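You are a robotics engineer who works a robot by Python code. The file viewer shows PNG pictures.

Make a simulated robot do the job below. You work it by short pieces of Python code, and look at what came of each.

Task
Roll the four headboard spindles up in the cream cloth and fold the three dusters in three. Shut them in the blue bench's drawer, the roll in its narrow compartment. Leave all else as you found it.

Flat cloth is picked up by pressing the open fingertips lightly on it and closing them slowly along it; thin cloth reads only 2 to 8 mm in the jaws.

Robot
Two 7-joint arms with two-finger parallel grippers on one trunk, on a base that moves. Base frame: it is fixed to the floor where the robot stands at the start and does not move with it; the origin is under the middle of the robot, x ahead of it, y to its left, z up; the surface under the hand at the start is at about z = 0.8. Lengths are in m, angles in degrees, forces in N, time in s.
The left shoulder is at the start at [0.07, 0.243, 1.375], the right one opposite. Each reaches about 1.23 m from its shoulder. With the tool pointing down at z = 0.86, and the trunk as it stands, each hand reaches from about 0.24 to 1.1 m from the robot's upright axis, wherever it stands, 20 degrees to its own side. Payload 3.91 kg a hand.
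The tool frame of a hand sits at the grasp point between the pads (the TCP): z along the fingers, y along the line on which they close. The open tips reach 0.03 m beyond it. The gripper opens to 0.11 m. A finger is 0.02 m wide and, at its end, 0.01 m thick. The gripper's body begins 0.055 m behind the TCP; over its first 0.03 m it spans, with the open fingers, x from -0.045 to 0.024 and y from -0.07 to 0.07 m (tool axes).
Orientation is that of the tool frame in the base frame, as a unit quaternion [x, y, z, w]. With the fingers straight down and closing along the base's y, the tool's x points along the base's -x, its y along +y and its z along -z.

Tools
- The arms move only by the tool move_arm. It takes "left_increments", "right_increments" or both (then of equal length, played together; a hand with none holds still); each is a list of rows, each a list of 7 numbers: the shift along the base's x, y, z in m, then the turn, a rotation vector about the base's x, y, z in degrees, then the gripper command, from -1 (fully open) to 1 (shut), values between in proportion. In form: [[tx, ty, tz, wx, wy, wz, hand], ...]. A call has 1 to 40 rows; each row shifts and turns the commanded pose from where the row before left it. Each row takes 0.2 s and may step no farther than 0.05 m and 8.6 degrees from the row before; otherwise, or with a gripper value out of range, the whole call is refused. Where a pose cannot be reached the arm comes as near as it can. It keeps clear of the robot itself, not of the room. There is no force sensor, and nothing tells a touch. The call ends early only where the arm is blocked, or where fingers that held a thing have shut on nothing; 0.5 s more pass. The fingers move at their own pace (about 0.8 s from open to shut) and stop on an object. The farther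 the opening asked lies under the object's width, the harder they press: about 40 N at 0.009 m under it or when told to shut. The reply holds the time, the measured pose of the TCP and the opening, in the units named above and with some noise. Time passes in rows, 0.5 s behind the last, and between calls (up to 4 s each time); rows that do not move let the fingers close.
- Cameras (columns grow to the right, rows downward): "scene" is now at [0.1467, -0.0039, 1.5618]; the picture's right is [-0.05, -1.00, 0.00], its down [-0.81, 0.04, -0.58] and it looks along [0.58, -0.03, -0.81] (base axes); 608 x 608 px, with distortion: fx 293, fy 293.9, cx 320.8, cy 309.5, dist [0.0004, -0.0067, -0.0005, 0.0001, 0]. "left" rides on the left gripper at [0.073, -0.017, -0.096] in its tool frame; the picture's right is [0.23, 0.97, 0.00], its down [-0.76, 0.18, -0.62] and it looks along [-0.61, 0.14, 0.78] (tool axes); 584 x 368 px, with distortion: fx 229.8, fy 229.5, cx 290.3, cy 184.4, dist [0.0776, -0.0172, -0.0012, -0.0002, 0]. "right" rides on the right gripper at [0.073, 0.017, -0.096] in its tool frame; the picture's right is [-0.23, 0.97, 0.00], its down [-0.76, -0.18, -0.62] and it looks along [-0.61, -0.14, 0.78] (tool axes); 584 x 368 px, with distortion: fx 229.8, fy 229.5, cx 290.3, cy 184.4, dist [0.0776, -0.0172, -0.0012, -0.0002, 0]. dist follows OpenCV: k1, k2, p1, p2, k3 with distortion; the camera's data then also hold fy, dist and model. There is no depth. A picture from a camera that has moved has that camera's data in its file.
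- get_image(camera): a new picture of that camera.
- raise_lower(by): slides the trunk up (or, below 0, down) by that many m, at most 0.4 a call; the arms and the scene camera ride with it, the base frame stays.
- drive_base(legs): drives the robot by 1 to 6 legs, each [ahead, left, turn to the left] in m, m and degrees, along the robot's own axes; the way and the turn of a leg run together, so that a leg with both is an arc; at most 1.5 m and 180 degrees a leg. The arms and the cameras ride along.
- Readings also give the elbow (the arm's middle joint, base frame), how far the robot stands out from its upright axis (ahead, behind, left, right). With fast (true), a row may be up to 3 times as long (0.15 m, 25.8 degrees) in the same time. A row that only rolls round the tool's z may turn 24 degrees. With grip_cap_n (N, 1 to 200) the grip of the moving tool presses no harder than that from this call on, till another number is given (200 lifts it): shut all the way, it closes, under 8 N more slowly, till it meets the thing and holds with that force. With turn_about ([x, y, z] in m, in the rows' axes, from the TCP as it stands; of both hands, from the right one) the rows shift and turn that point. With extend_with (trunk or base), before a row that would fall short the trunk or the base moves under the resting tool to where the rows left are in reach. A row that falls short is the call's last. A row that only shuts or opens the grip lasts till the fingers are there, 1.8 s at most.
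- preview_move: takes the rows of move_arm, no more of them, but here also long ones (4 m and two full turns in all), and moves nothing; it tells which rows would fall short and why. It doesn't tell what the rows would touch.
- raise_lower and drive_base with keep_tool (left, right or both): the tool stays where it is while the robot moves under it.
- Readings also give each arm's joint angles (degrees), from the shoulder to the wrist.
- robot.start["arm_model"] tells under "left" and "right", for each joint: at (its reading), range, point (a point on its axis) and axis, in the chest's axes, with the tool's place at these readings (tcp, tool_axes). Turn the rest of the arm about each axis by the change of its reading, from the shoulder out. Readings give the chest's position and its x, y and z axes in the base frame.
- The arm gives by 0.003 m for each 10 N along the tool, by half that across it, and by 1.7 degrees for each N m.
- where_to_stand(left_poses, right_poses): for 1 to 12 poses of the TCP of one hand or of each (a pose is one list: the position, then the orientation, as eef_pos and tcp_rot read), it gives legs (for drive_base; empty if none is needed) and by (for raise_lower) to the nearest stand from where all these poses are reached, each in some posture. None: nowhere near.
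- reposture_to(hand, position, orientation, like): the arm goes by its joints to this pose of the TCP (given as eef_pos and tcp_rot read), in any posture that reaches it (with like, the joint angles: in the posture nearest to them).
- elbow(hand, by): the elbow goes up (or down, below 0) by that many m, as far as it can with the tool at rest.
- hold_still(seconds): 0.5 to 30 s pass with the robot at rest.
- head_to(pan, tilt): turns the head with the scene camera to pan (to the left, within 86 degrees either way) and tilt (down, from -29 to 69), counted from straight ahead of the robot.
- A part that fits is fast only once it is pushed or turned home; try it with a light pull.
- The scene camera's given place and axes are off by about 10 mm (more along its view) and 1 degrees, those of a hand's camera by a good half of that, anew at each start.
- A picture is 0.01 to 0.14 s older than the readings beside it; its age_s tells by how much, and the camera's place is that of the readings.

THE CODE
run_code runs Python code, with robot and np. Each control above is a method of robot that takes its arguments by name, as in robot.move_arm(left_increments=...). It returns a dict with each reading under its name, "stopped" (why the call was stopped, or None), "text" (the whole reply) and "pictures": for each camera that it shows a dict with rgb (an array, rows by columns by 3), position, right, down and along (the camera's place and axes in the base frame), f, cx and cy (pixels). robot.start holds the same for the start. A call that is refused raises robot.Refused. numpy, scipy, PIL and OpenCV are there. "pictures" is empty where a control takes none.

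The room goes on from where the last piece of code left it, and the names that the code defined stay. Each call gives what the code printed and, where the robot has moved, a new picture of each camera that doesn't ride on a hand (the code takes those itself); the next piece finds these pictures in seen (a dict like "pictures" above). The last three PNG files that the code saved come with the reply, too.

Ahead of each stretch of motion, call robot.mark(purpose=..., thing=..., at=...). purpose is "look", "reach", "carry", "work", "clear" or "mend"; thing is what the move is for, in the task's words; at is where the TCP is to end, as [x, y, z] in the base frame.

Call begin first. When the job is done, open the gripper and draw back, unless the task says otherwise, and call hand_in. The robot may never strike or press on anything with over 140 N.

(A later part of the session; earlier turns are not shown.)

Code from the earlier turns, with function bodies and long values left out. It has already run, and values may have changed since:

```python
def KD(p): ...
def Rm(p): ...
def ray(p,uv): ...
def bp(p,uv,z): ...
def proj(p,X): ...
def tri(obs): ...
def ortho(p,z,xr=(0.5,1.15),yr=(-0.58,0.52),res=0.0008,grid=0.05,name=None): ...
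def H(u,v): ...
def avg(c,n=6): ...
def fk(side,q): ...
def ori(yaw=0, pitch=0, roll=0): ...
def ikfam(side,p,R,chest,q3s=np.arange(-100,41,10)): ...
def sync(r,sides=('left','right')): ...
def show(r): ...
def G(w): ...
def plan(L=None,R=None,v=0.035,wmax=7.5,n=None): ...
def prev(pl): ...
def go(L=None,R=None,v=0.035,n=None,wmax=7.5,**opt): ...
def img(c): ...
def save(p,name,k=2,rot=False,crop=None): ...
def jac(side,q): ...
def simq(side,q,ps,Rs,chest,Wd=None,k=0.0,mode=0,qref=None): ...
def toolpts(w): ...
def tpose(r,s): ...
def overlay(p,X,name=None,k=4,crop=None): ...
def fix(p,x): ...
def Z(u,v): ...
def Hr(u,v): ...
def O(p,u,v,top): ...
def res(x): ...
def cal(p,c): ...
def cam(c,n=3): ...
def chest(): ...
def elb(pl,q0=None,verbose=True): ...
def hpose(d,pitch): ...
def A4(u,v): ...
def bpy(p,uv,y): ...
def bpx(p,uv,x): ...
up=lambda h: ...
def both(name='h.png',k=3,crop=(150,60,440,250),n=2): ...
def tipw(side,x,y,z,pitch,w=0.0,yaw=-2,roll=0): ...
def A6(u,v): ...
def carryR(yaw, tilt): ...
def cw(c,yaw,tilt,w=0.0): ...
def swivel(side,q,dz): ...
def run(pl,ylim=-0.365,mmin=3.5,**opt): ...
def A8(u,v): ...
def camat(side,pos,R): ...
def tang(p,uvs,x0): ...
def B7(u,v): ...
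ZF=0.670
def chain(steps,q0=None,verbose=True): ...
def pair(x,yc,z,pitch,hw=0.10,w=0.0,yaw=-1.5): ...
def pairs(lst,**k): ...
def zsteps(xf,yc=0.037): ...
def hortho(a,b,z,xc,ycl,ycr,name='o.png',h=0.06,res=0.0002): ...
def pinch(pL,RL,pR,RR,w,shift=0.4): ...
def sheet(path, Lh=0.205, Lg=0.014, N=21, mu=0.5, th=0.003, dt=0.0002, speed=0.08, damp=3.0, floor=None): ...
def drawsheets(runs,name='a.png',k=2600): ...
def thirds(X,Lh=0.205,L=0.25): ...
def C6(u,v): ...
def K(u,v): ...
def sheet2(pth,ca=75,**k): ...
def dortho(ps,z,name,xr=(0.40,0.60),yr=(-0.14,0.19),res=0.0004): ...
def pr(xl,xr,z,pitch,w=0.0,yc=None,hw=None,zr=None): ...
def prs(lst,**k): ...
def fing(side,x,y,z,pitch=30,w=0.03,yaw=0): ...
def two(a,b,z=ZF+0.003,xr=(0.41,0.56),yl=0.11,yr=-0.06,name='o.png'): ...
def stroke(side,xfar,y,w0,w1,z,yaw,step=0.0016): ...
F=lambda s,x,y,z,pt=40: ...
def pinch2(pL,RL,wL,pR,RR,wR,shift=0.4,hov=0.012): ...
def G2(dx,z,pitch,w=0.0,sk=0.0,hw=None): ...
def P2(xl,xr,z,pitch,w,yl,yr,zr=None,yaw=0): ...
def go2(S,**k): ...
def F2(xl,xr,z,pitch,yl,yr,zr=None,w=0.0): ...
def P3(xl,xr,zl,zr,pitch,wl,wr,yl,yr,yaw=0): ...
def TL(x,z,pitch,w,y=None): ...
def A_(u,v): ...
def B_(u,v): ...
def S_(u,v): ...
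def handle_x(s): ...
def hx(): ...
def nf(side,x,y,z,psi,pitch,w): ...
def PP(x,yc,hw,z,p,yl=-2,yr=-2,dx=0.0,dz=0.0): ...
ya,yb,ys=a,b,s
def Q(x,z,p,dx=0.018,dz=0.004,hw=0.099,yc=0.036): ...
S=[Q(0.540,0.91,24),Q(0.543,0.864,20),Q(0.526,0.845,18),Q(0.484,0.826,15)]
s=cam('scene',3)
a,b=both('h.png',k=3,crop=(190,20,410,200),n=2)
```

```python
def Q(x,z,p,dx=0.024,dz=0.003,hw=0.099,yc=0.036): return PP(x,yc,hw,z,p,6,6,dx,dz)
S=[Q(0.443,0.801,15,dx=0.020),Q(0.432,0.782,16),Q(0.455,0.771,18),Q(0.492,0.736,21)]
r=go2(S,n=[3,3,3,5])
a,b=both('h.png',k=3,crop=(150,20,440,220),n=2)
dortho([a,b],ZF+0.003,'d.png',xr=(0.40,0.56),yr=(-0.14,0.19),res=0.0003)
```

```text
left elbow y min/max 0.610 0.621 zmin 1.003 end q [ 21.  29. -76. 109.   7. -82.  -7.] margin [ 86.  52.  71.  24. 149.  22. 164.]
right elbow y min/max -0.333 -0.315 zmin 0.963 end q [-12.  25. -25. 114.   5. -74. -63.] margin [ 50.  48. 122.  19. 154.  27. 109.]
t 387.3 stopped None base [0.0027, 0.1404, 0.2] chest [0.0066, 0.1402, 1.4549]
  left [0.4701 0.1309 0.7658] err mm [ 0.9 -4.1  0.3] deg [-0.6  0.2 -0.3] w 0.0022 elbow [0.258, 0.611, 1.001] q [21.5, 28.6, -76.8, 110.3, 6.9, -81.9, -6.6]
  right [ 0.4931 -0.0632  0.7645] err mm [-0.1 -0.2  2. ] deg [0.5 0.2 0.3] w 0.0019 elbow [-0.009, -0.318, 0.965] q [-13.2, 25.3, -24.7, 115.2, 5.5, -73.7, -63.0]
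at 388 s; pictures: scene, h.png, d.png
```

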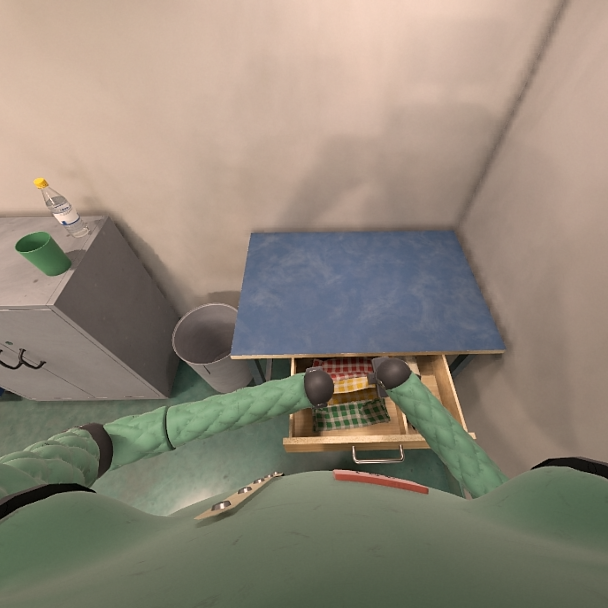

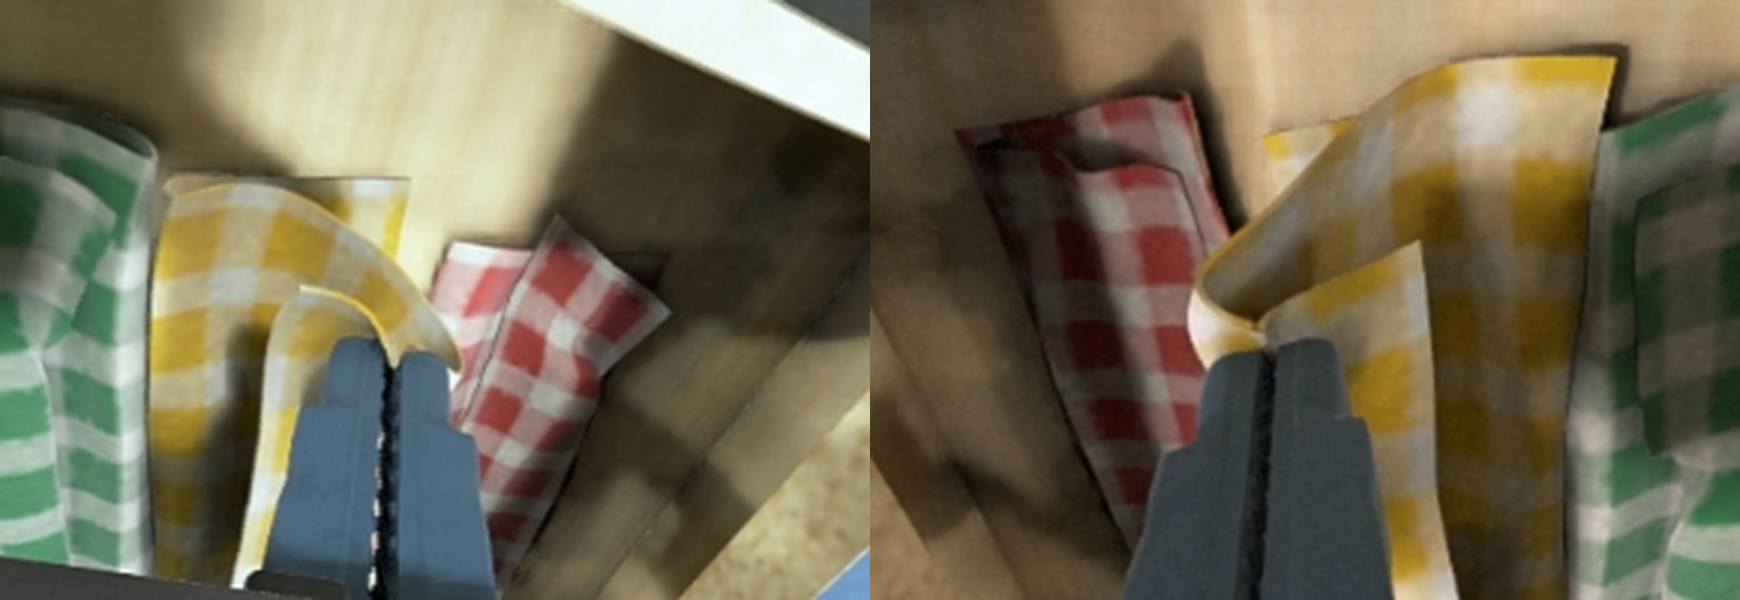

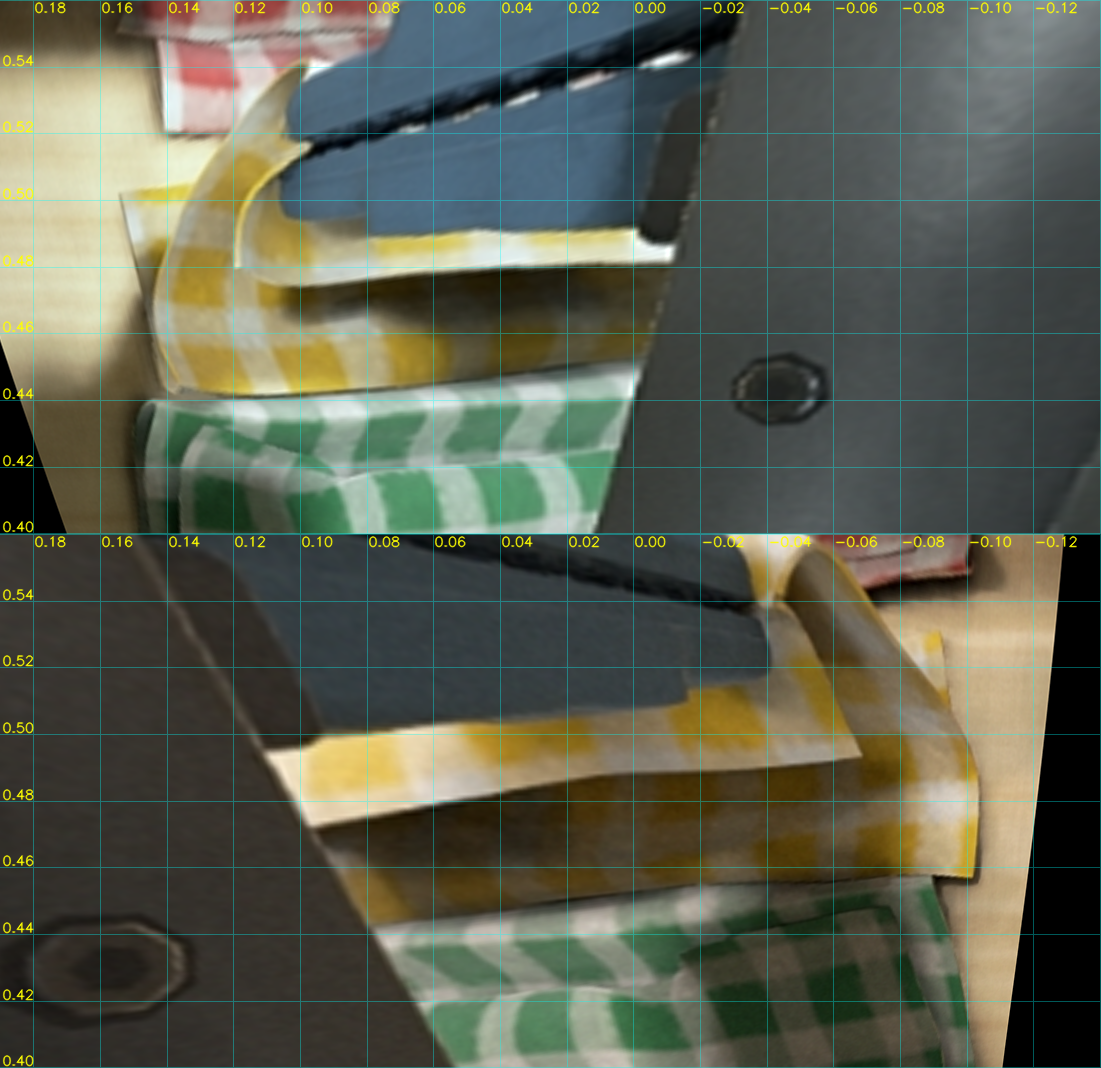

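```python
def Q2(xl,xr,z,p,wl=0.0,wr=0.0,zr=None,yaw=5): return tipw('left',xl,0.135,z,p,wl,yaw),tipw('right',xr,-0.063,z-0.002 if zr is None else zr,p,wr,yaw)
S=[Q2(0.505,0.518,0.713,21),Q2(0.500,0.513,0.701,15),Q2(0.483,0.499,0.690,8),Q2(0.487,0.504,0.680,4)]
r=go2(S,n=[4,3,3,3])
a,b=both('h.png',k=3,crop=(150,20,440,220),n=2)
dortho([a,b],ZF+0.004,'d.png',xr=(0.40,0.56),yr=(-0.14,0.19),res=0.0003)
s=cam('scene',3); ortho(s,ZF+0.004,xr=(0.38,0.62),yr=(-0.16,0.22),res=0.0004,grid=0.02,name='o.png')
```

```text
left elbow y min/max 0.585 0.607 zmin 1.001 end q [ 24.  26. -74.  99.  27. -81. -16.] margin [ 88.  49.  70.  36. 137.  34. 156.]
right elbow y min/max -0.312 -0.291 zmin 0.948 end q [ -6.  22. -26. 103.  15. -85. -66.] margin [ 54.  45. 121.  31. 149.  30. 106.]
t 390.7 stopped None base [0.0027, 0.1404, 0.2] chest [0.008, 0.1404, 1.4549]
  left [0.4857 0.1312 0.7102] err mm [ 0.8 -3.8  0.3] deg [-0.4 -0.2 -0.1] w 0.0022 elbow [0.276, 0.586, 0.997] q [23.1, 25.7, -73.9, 100.1, 25.4, -80.9, -15.3]
  right [ 0.5024 -0.063   0.71  ] err mm [0.5 0.  2.1] deg [ 0.2 -0.2  0.4] w 0.0019 elbow [0.042, -0.295, 0.95] q [-7.0, 22.7, -25.4, 105.3, 15.1, -84.6, -66.2]
at 391 s; pictures: scene, h.png, d.png, o.png
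```

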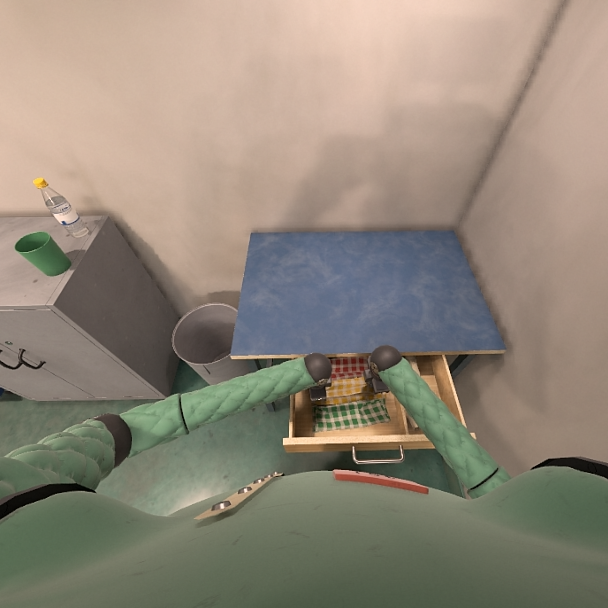

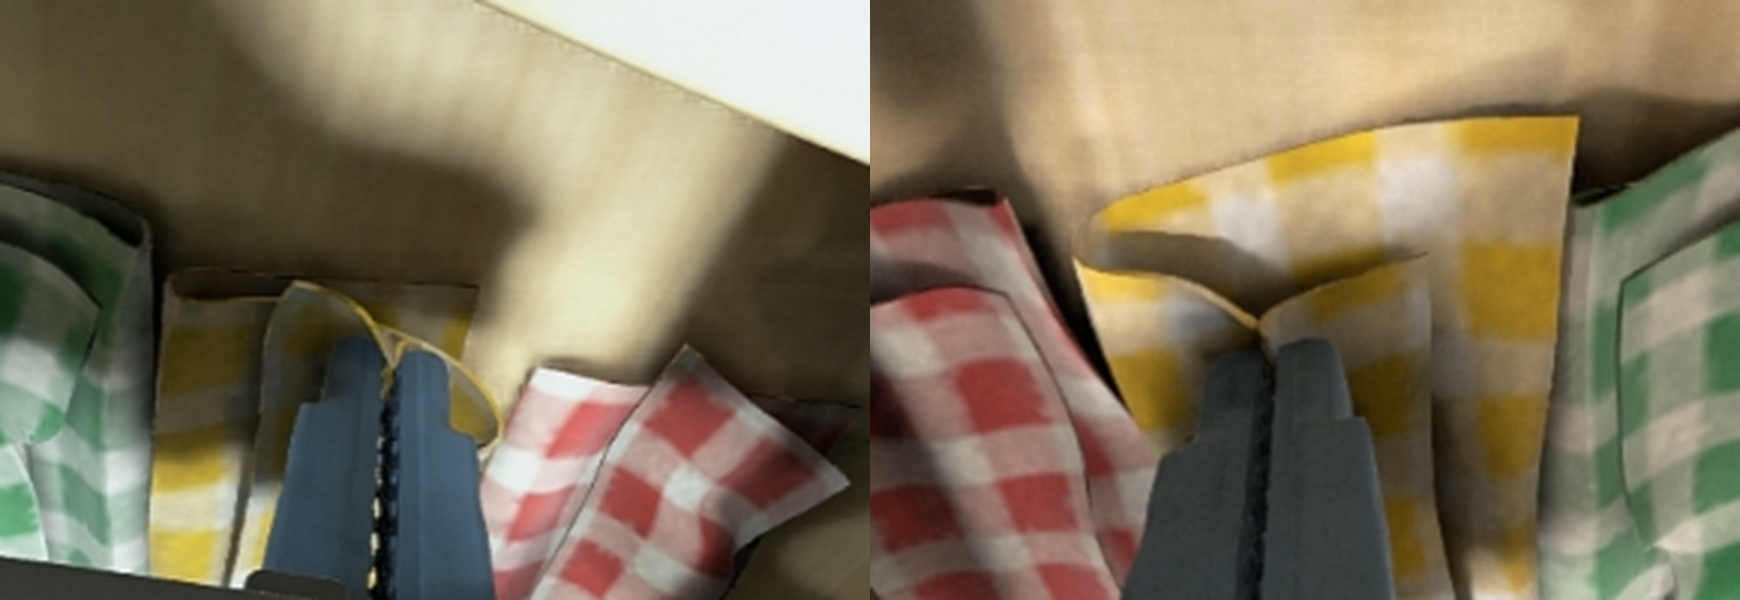

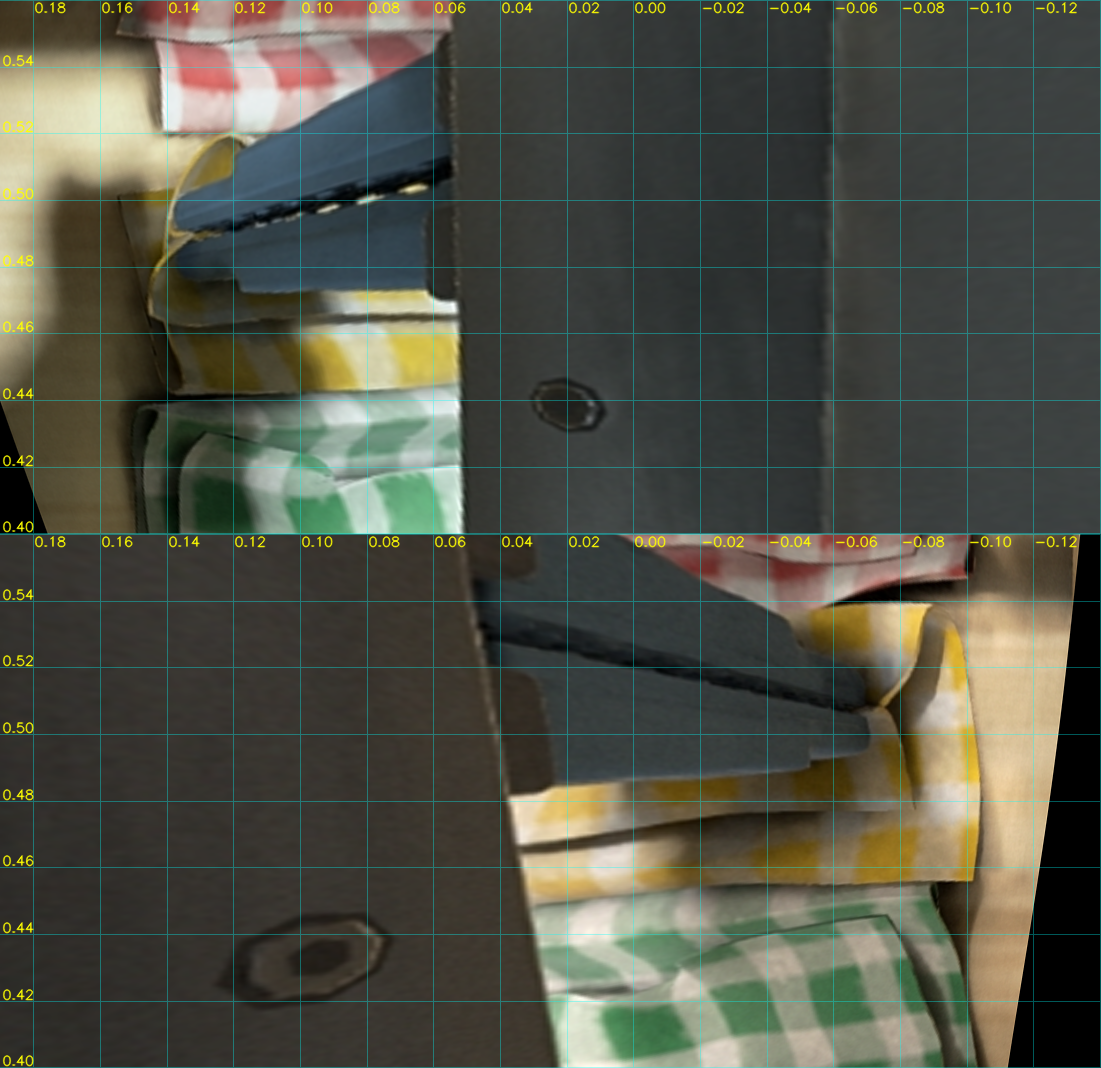

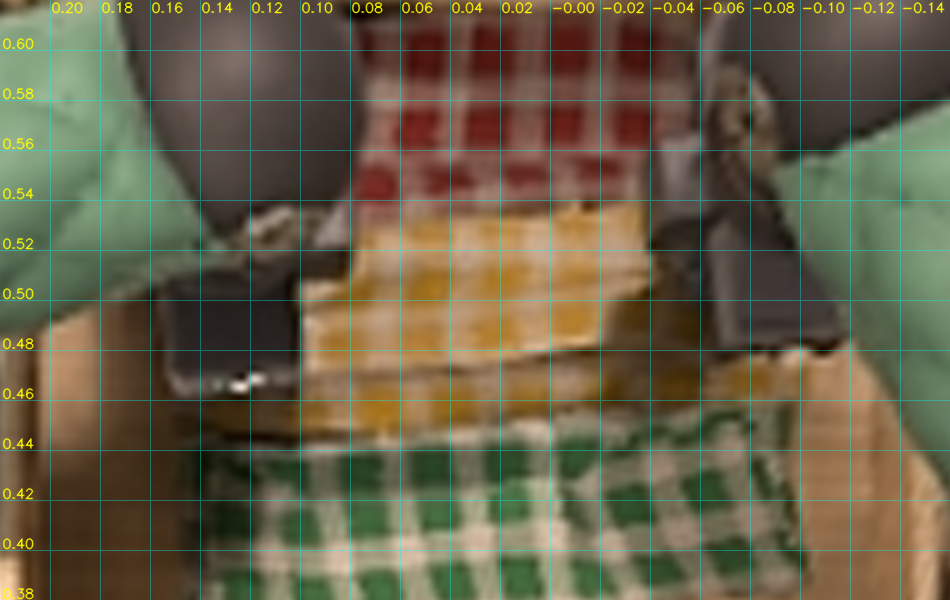

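```python
S=[Q2(0.488,0.505,0.6712,2,zr=0.6694),Q2(0.488-0.0165,0.505-0.0165,0.6709,0.6,0.035,0.035,zr=0.6691),Q2(0.488-0.0165,0.505-0.0165,0.6709,0.6,0.035,0.035,zr=0.6691)]
r=go2(S,n=[2,6,1])
a,b=both('h.png',k=3,crop=(150,20,440,220),n=2)
dortho([a,b],ZF+0.004,'d.png',xr=(0.40,0.56),yr=(-0.14,0.19),res=0.0003)
s=cam('scene',3); ortho(s,ZF+0.004,xr=(0.38,0.62),yr=(-0.16,0.22),res=0.0004,grid=0.02,name='o.png')
```

```text
left elbow y min/max 0.580 0.583 zmin 0.997 end q [ 23.  25. -74.  98.  29. -81. -17.] margin [ 89.  48.  73.  46. 135.  34. 155.]
right elbow y min/max -0.290 -0.288 zmin 0.947 end q [ -7.  22. -26. 103.  17. -87. -67.] margin [ 59.  45. 121.  41. 147.  28. 105.]
t 392.6 stopped None base [0.0028, 0.1404, 0.2] chest [0.0072, 0.1404, 1.4547]
  left [0.4727 0.1335 0.7021] err mm [ 1.5 -1.5  1.2] deg [-0.1  0.  -0.1] w 0.0354 elbow [0.276, 0.586, 0.997] q [23.1, 25.6, -74.3, 99.3, 28.7, -81.6, -15.6]
  right [ 0.4901 -0.0645  0.7018] err mm [ 1.9 -1.5  2.7] deg [-0.1  0.1 -0.1] w 0.0351 elbow [0.043, -0.294, 0.95] q [-6.9, 22.6, -25.6, 104.3, 16.4, -87.2, -66.0]
at 393 s; pictures: scene, h.png, d.png, o.png
```

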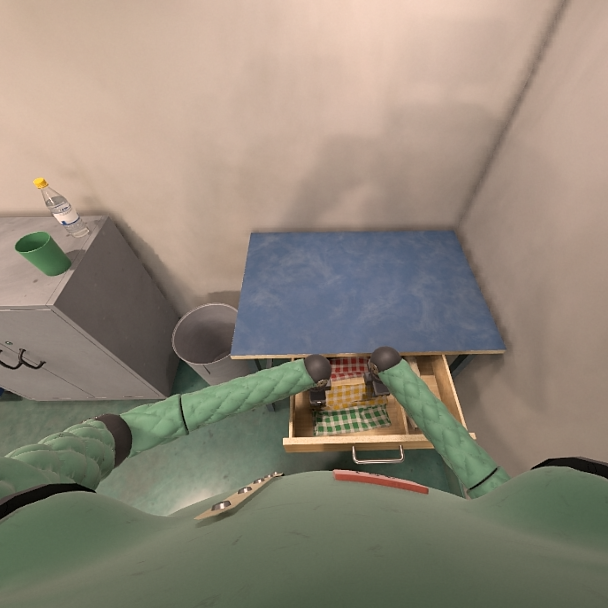

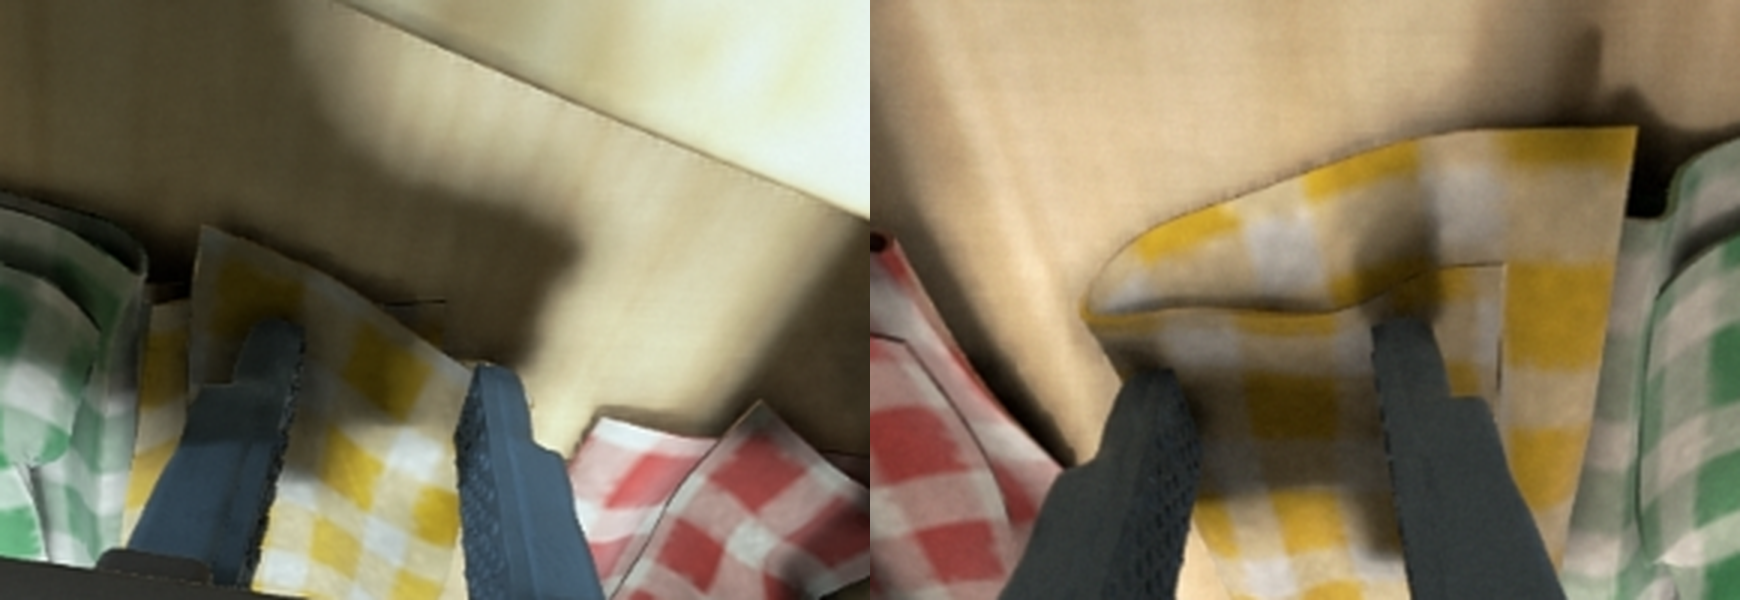

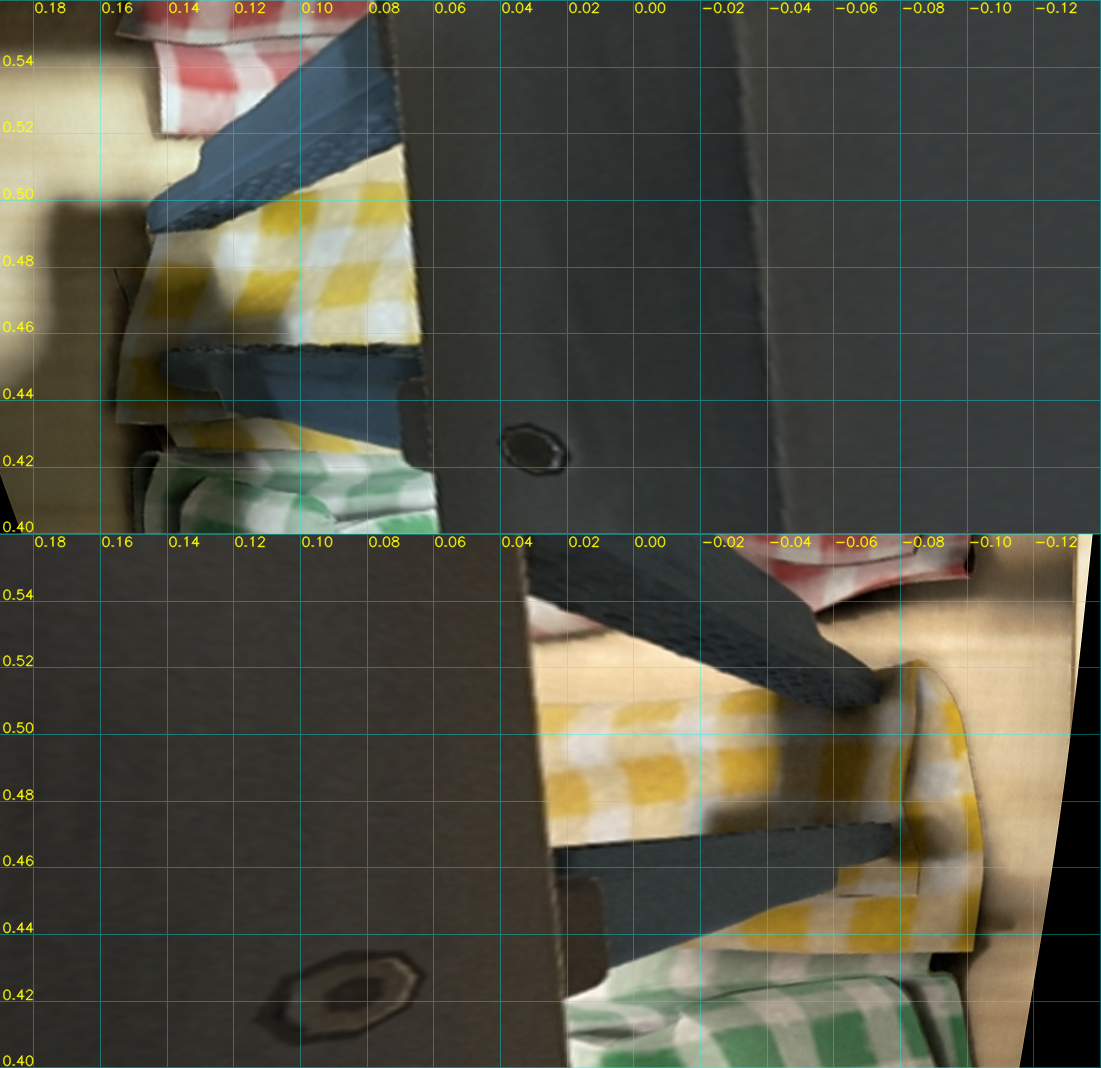

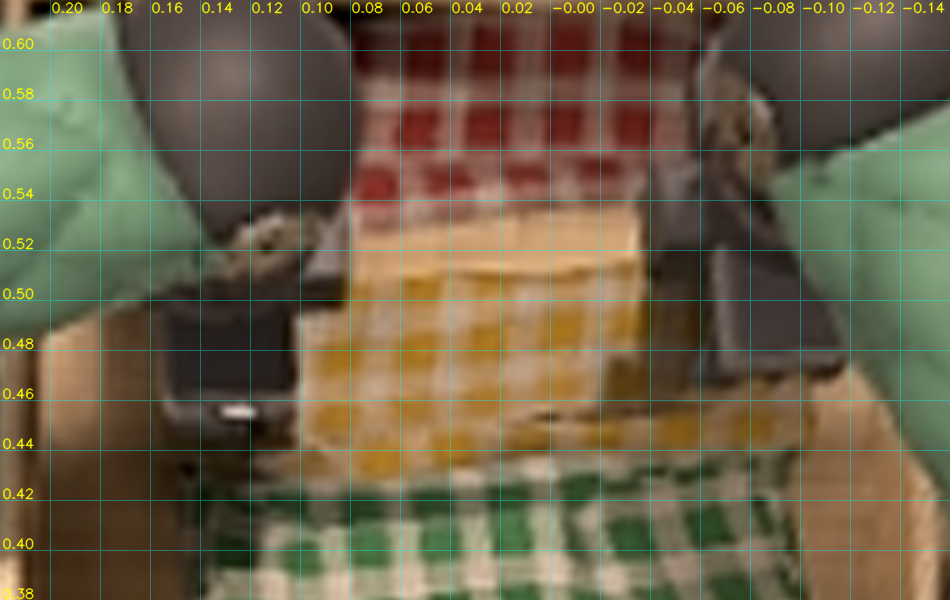

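```python
S=[Q2(0.4835,0.5005,0.6712,1.0,0.035,0.035,zr=0.6693)]
r=go2(S,n=[3])
robot.mark(purpose='clear',thing='yellow duster',at=[0.46,0.11,0.83])
S=[Q2(0.483,0.499,0.690,2,0.036,0.036),(tipw('left',0.46,0.115,0.79,8,0.042,0),tipw('right',0.47,-0.065,0.79,8,0.042,0))]
r=go2(S,n=[3,4])
a,b=both('h.png',k=1.7,crop=(0,0,584,368),n=3)
dortho([a,b],ZF+0.004,'d.png',xr=(0.33,0.63),yr=(-0.14,0.19),res=0.0004)
s=cam('scene',4); ortho(s,ZF+0.004,xr=(0.30,0.64),yr=(-0.32,0.24),res=0.0005,grid=0.02,name='o.png')
```

```text
left elbow y min/max 0.581 0.583 zmin 0.999 end q [ 24.  25. -74.  97.  30. -81. -17.] margin [ 89.  48.  73.  46. 134.  34. 155.]
right elbow y min/max -0.290 -0.289 zmin 0.947 end q [ -5.  22. -26. 102.  17. -87. -67.] margin [ 60.  45. 121.  42. 147.  28. 105.]
t 393.9 stopped None base [0.0027, 0.1404, 0.2] chest [0.0069, 0.1404, 1.4547]
  left [0.4836 0.1329 0.7023] err mm [ 0.6 -2.1  1.1] deg [-0.   0.3 -0.1] w 0.0346 elbow [0.281, 0.583, 0.998] q [23.7, 25.3, -74.1, 98.4, 29.0, -81.5, -16.2]
  right [ 0.5003 -0.0639  0.7019] err mm [ 0.3 -0.9  2.6] deg [-0.2  0.3 -0.1] w 0.0354 elbow [0.052, -0.292, 0.948] q [-5.9, 22.4, -25.7, 103.4, 16.5, -87.2, -66.1]
left elbow y min/max 0.582 0.597 zmin 1.000 end q [ 26.  27. -76. 113.  25. -91. -14.] margin [ 90.  48.  71.  31. 135.  24. 155.]
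right elbow y min/max -0.312 -0.290 zmin 0.948 end q [-11.  24. -23. 120.  14. -93. -59.] margin [ 55.  45. 121.  24. 147.  22. 105.]
t 396.5 stopped None base [0.0027, 0.1404, 0.2] chest [0.0069, 0.1402, 1.4544]
  left [0.4561 0.1139 0.8202] err mm [ 0.3 -1.1  0.5] deg [ 0.1  0.3 -0.1] w 0.0405 elbow [0.296, 0.598, 1.011] q [26.0, 27.0, -75.7, 114.0, 24.0, -91.9, -13.4]
  right [ 0.4659 -0.0647  0.8213] err mm [0.1 0.3 1.6] deg [ 0.1  0.1 -0.1] w 0.0424 elbow [0.003, -0.311, 0.96] q [-11.7, 24.3, -22.0, 121.4, 13.5, -93.1, -59.4]
at 397 s; pictures: scene, h.png, d.png, o.png
```

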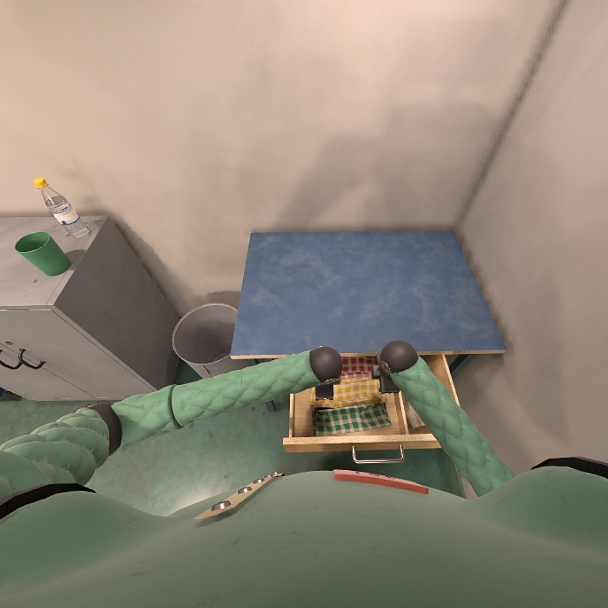

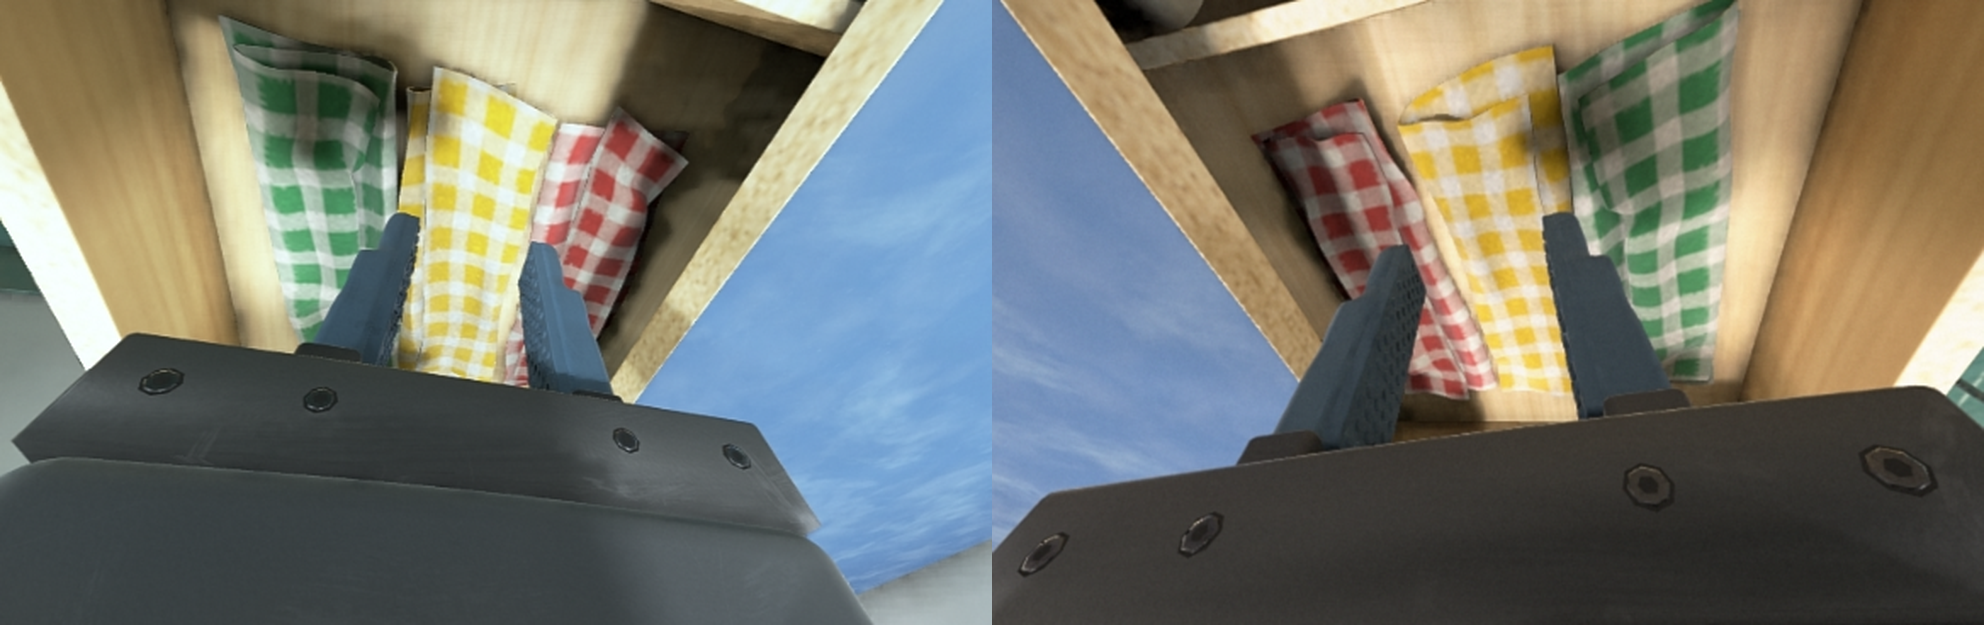

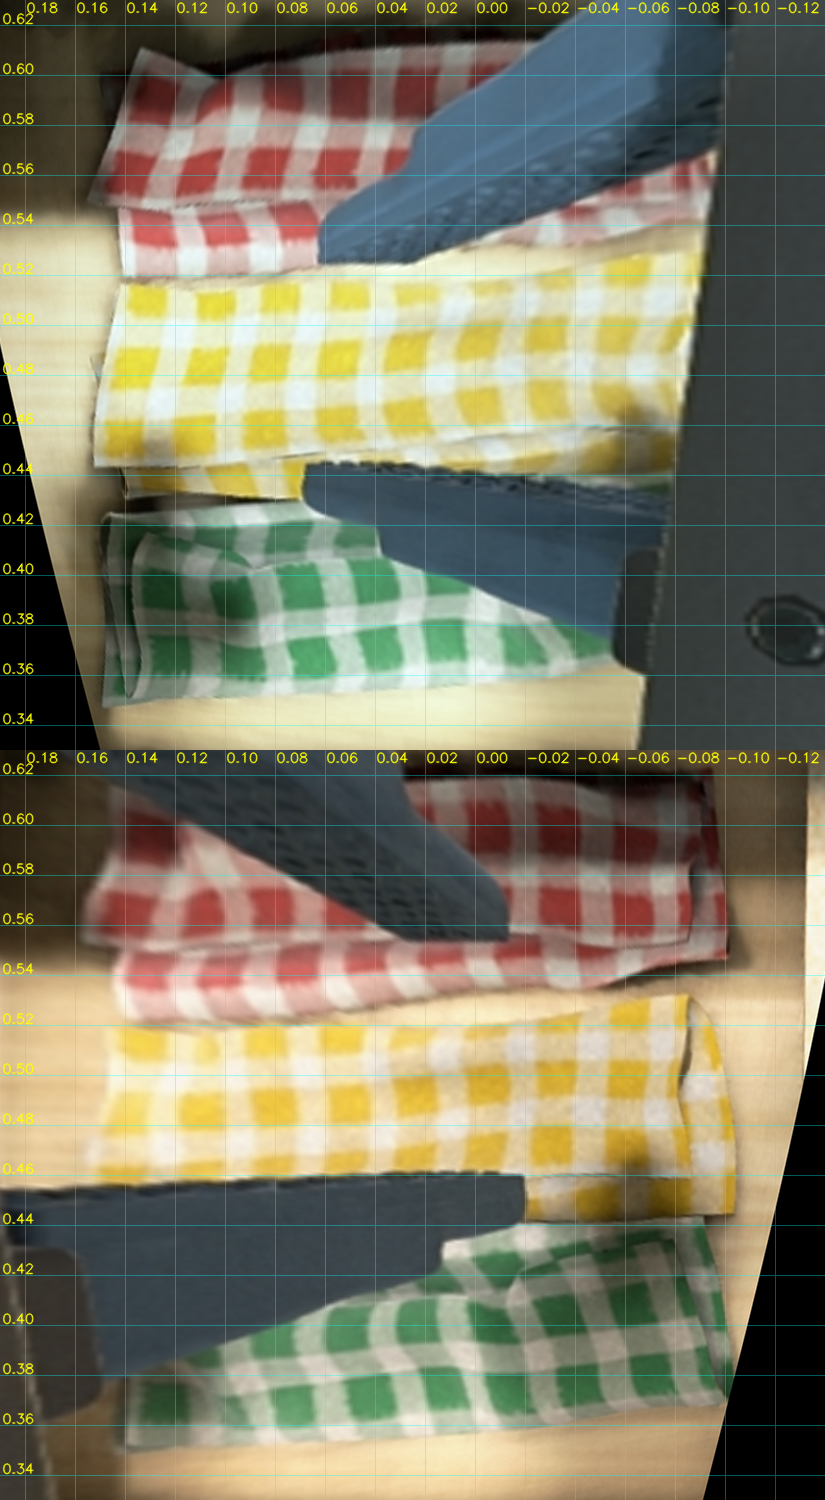

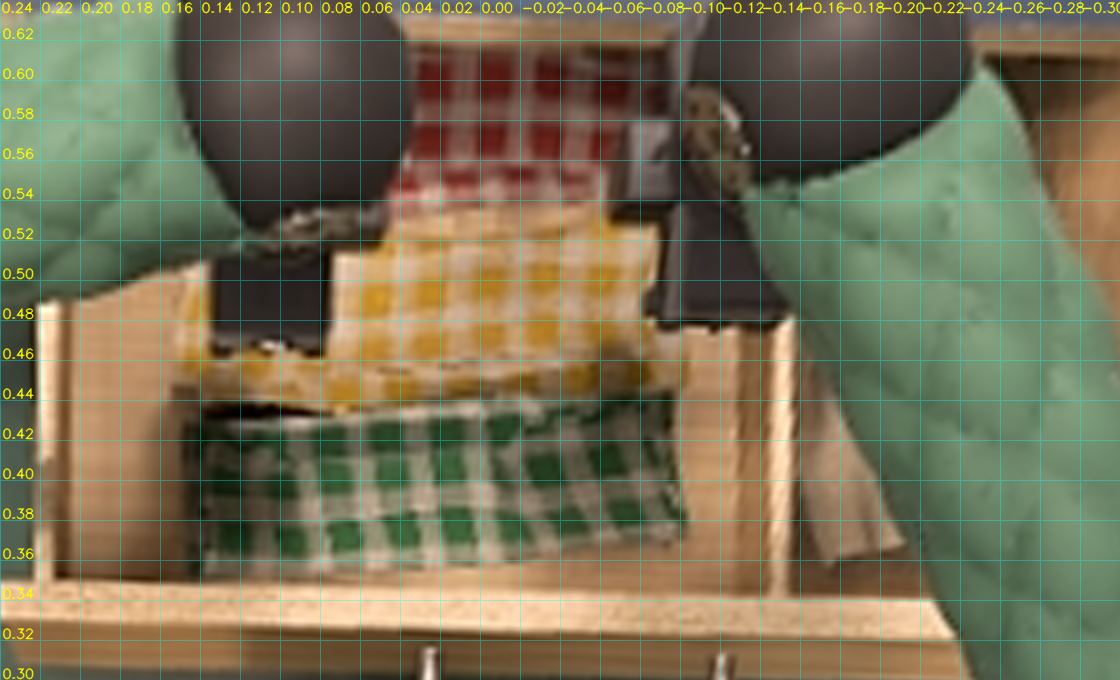

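```python
h1,s=hx(); dcur=0.542-h1; print('d',dcur, robot.start['right_eef_pos'],robot.start['left_eef_pos'])
# handle by the hand camera is checked on the way in
def tipo(x,y,z,yaw,pitch,w):
    R=ori(yaw,pitch); return (np.array([x,y,z])-0.03*R.apply([0,0,1]),R,w)
hp,hR,_=hpose(dcur,28); hz=hR.apply([0,0,1]); print(hp,hz)
Lw=[tipw('left',0.39,0.07,0.84,16,0.042,-1.5),tipw('left',0.29,-0.02,0.825,24,0.042,-1.5),(hp-0.075*hz,hR,0.042)]
for yaw,y,x in((70,-0.16,0.60),(45,-0.18,0.62),(20,-0.2,0.62),(0,-0.2,0.6)):
    Rw=[tipo(0.49,-0.09,0.86,90-(90-yaw)*0.25,12,0.07),tipo(0.56,(y-0.11)/2,0.91,90-(90-yaw)*0.7,15,0.1),tipo(x,y,0.93,yaw,15,0.11)]
    print(yaw); chain([('pre',Lw,Rw),('grip',[(hp,hR,0.042)],None),('mid',[hpose(0.14,38)],None),('shut',[hpose(0,48)],None)])
```

```text
d 0.27850000000000014 [0.8149, -0.351, 0.932] [0.8382, 0.2921, 0.8724]
[ 0.25749095 -0.03776145  0.72147832] [ 4.69471563e-01  2.77555756e-17 -8.82947593e-01]
70
pre        | l ey 0.46..0.59 tr 0.38 mg 11(j6) q3 -99 | r ey -0.32..-0.30 tr 0.45 mg 13(j6) q3 -8
grip       | l ey 0.46..0.46 tr 0.38 mg 18(j6) q3 -98
mid        | l ey 0.45..0.46 tr 0.40 mg 25(j6) q3 -95
shut       | l ey 0.43..0.45 tr 0.43 mg 31(j6) q3 -93
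45
pre        | l ey 0.46..0.59 tr 0.38 mg 11(j6) q3 -99 | r ey -0.31..-0.24 tr 0.40 mg 11(j6) q3 -1
grip       | l ey 0.46..0.46 tr 0.38 mg 18(j6) q3 -98
mid        | l ey 0.45..0.46 tr 0.40 mg 25(j6) q3 -95
shut       | l ey 0.43..0.45 tr 0.43 mg 31(j6) q3 -93
20
pre        | l ey 0.46..0.59 tr 0.38 mg 11(j6) q3 -99 | r ey -0.30..-0.18 tr 0.34 mg 10(j6) q3 6
grip       | l ey 0.46..0.46 tr 0.38 mg 18(j6) q3 -98
mid        | l ey 0.45..0.46 tr 0.40 mg 25(j6) q3 -95
shut       | l ey 0.43..0.45 tr 0.43 mg 31(j6) q3 -93
0
pre        | l ey 0.46..0.59 tr 0.38 mg 11(j6) q3 -99 | r ey -0.30..-0.12 tr 0.28 mg 9(j6) q3 11
grip       | l ey 0.46..0.46 tr 0.38 mg 18(j6) q3 -98
mid        | l ey 0.45..0.46 tr 0.40 mg 25(j6) q3 -95
shut       | l ey 0.43..0.45 tr 0.43 mg 31(j6) q3 -93
at 397 s; pictures: none, as the robot has not moved
```

```python
hp,hR,_=hpose(dcur,25); hz=hR.apply([0,0,1])
Lw=[tipw('left',0.385,0.065,0.825,15,0.04,-1.5),tipw('left',0.285,-0.02,0.812,22,0.038,-1.5),(hp-0.055*hz,hR,0.038)]
Rw=[tipo(0.485,-0.085,0.845,88,12,0.06),tipo(0.52,-0.14,0.89,80,14,0.08),tipo(0.55,-0.17,0.90,72,14,0.10)]
pl=plan(Lw,Rw,[0.028,0.032,0.02],7.5,None); o=elb(pl); prev(pl)
robot.mark(purpose='reach',thing="blue bench's drawer",at=[float(v) for v in hp])
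r=run(pl)
a,b=both('h.png',k=1.7,crop=(0,0,584,368),n=3)
ortho(b,0.705,xr=(0.30,0.62),yr=(-0.31,-0.05),res=0.0003,grid=0.05,name='d.png')
s=cam('scene',4); ortho(s,ZF+0.004,xr=(0.22,0.64),yr=(-0.35,0.25),res=0.0005,grid=0.05,name='o.png')
```

```text
left elbow y min/max 0.459 0.591 zmin 0.940 end q [ 16.  12. -97. 109. -10. -97.   4.] margin [ 82.  35.  50.  24. 142.  12. 160.]
right elbow y min/max -0.333 -0.312 zmin 0.959 end q [ -7.  25.  -7. 124.  20. -98. -53.] margin [ 55.  47. 125.  17. 144.  17. 113.]
14 rows: every row is in reach
left elbow y min/max 0.459 0.591 zmin 0.940 end q [ 16.  12. -97. 109. -10. -97.   4.] margin [ 82.  35.  50.  24. 142.  12. 160.]
right elbow y min/max -0.333 -0.312 zmin 0.959 end q [ -7.  25.  -7. 124.  20. -98. -53.] margin [ 55.  47. 125.  17. 144.  17. 113.]
t 399.7 stopped None base [0.0027, 0.1404, 0.2] chest [0.006, 0.1378, 1.4546]
  left [ 0.235  -0.0389  0.7713] err mm [ 0.1 -1.1 -0.3] deg [-0.2  0.   0.1] w 0.0375 elbow [0.215, 0.46, 0.939] q [16.2, 12.0, -97.1, 108.9, -10.6, -97.7, 4.2]
  right [ 0.5432 -0.17    0.9299] err mm [ 0.5 -0.   0.8] deg [-0.   0.4  0.1] w 0.0996 elbow [0.045, -0.325, 0.962] q [-7.3, 24.9, -7.1, 125.3, 20.3, -98.9, -52.3]
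at 400 s; pictures: scene, h.png, d.png, o.png
```

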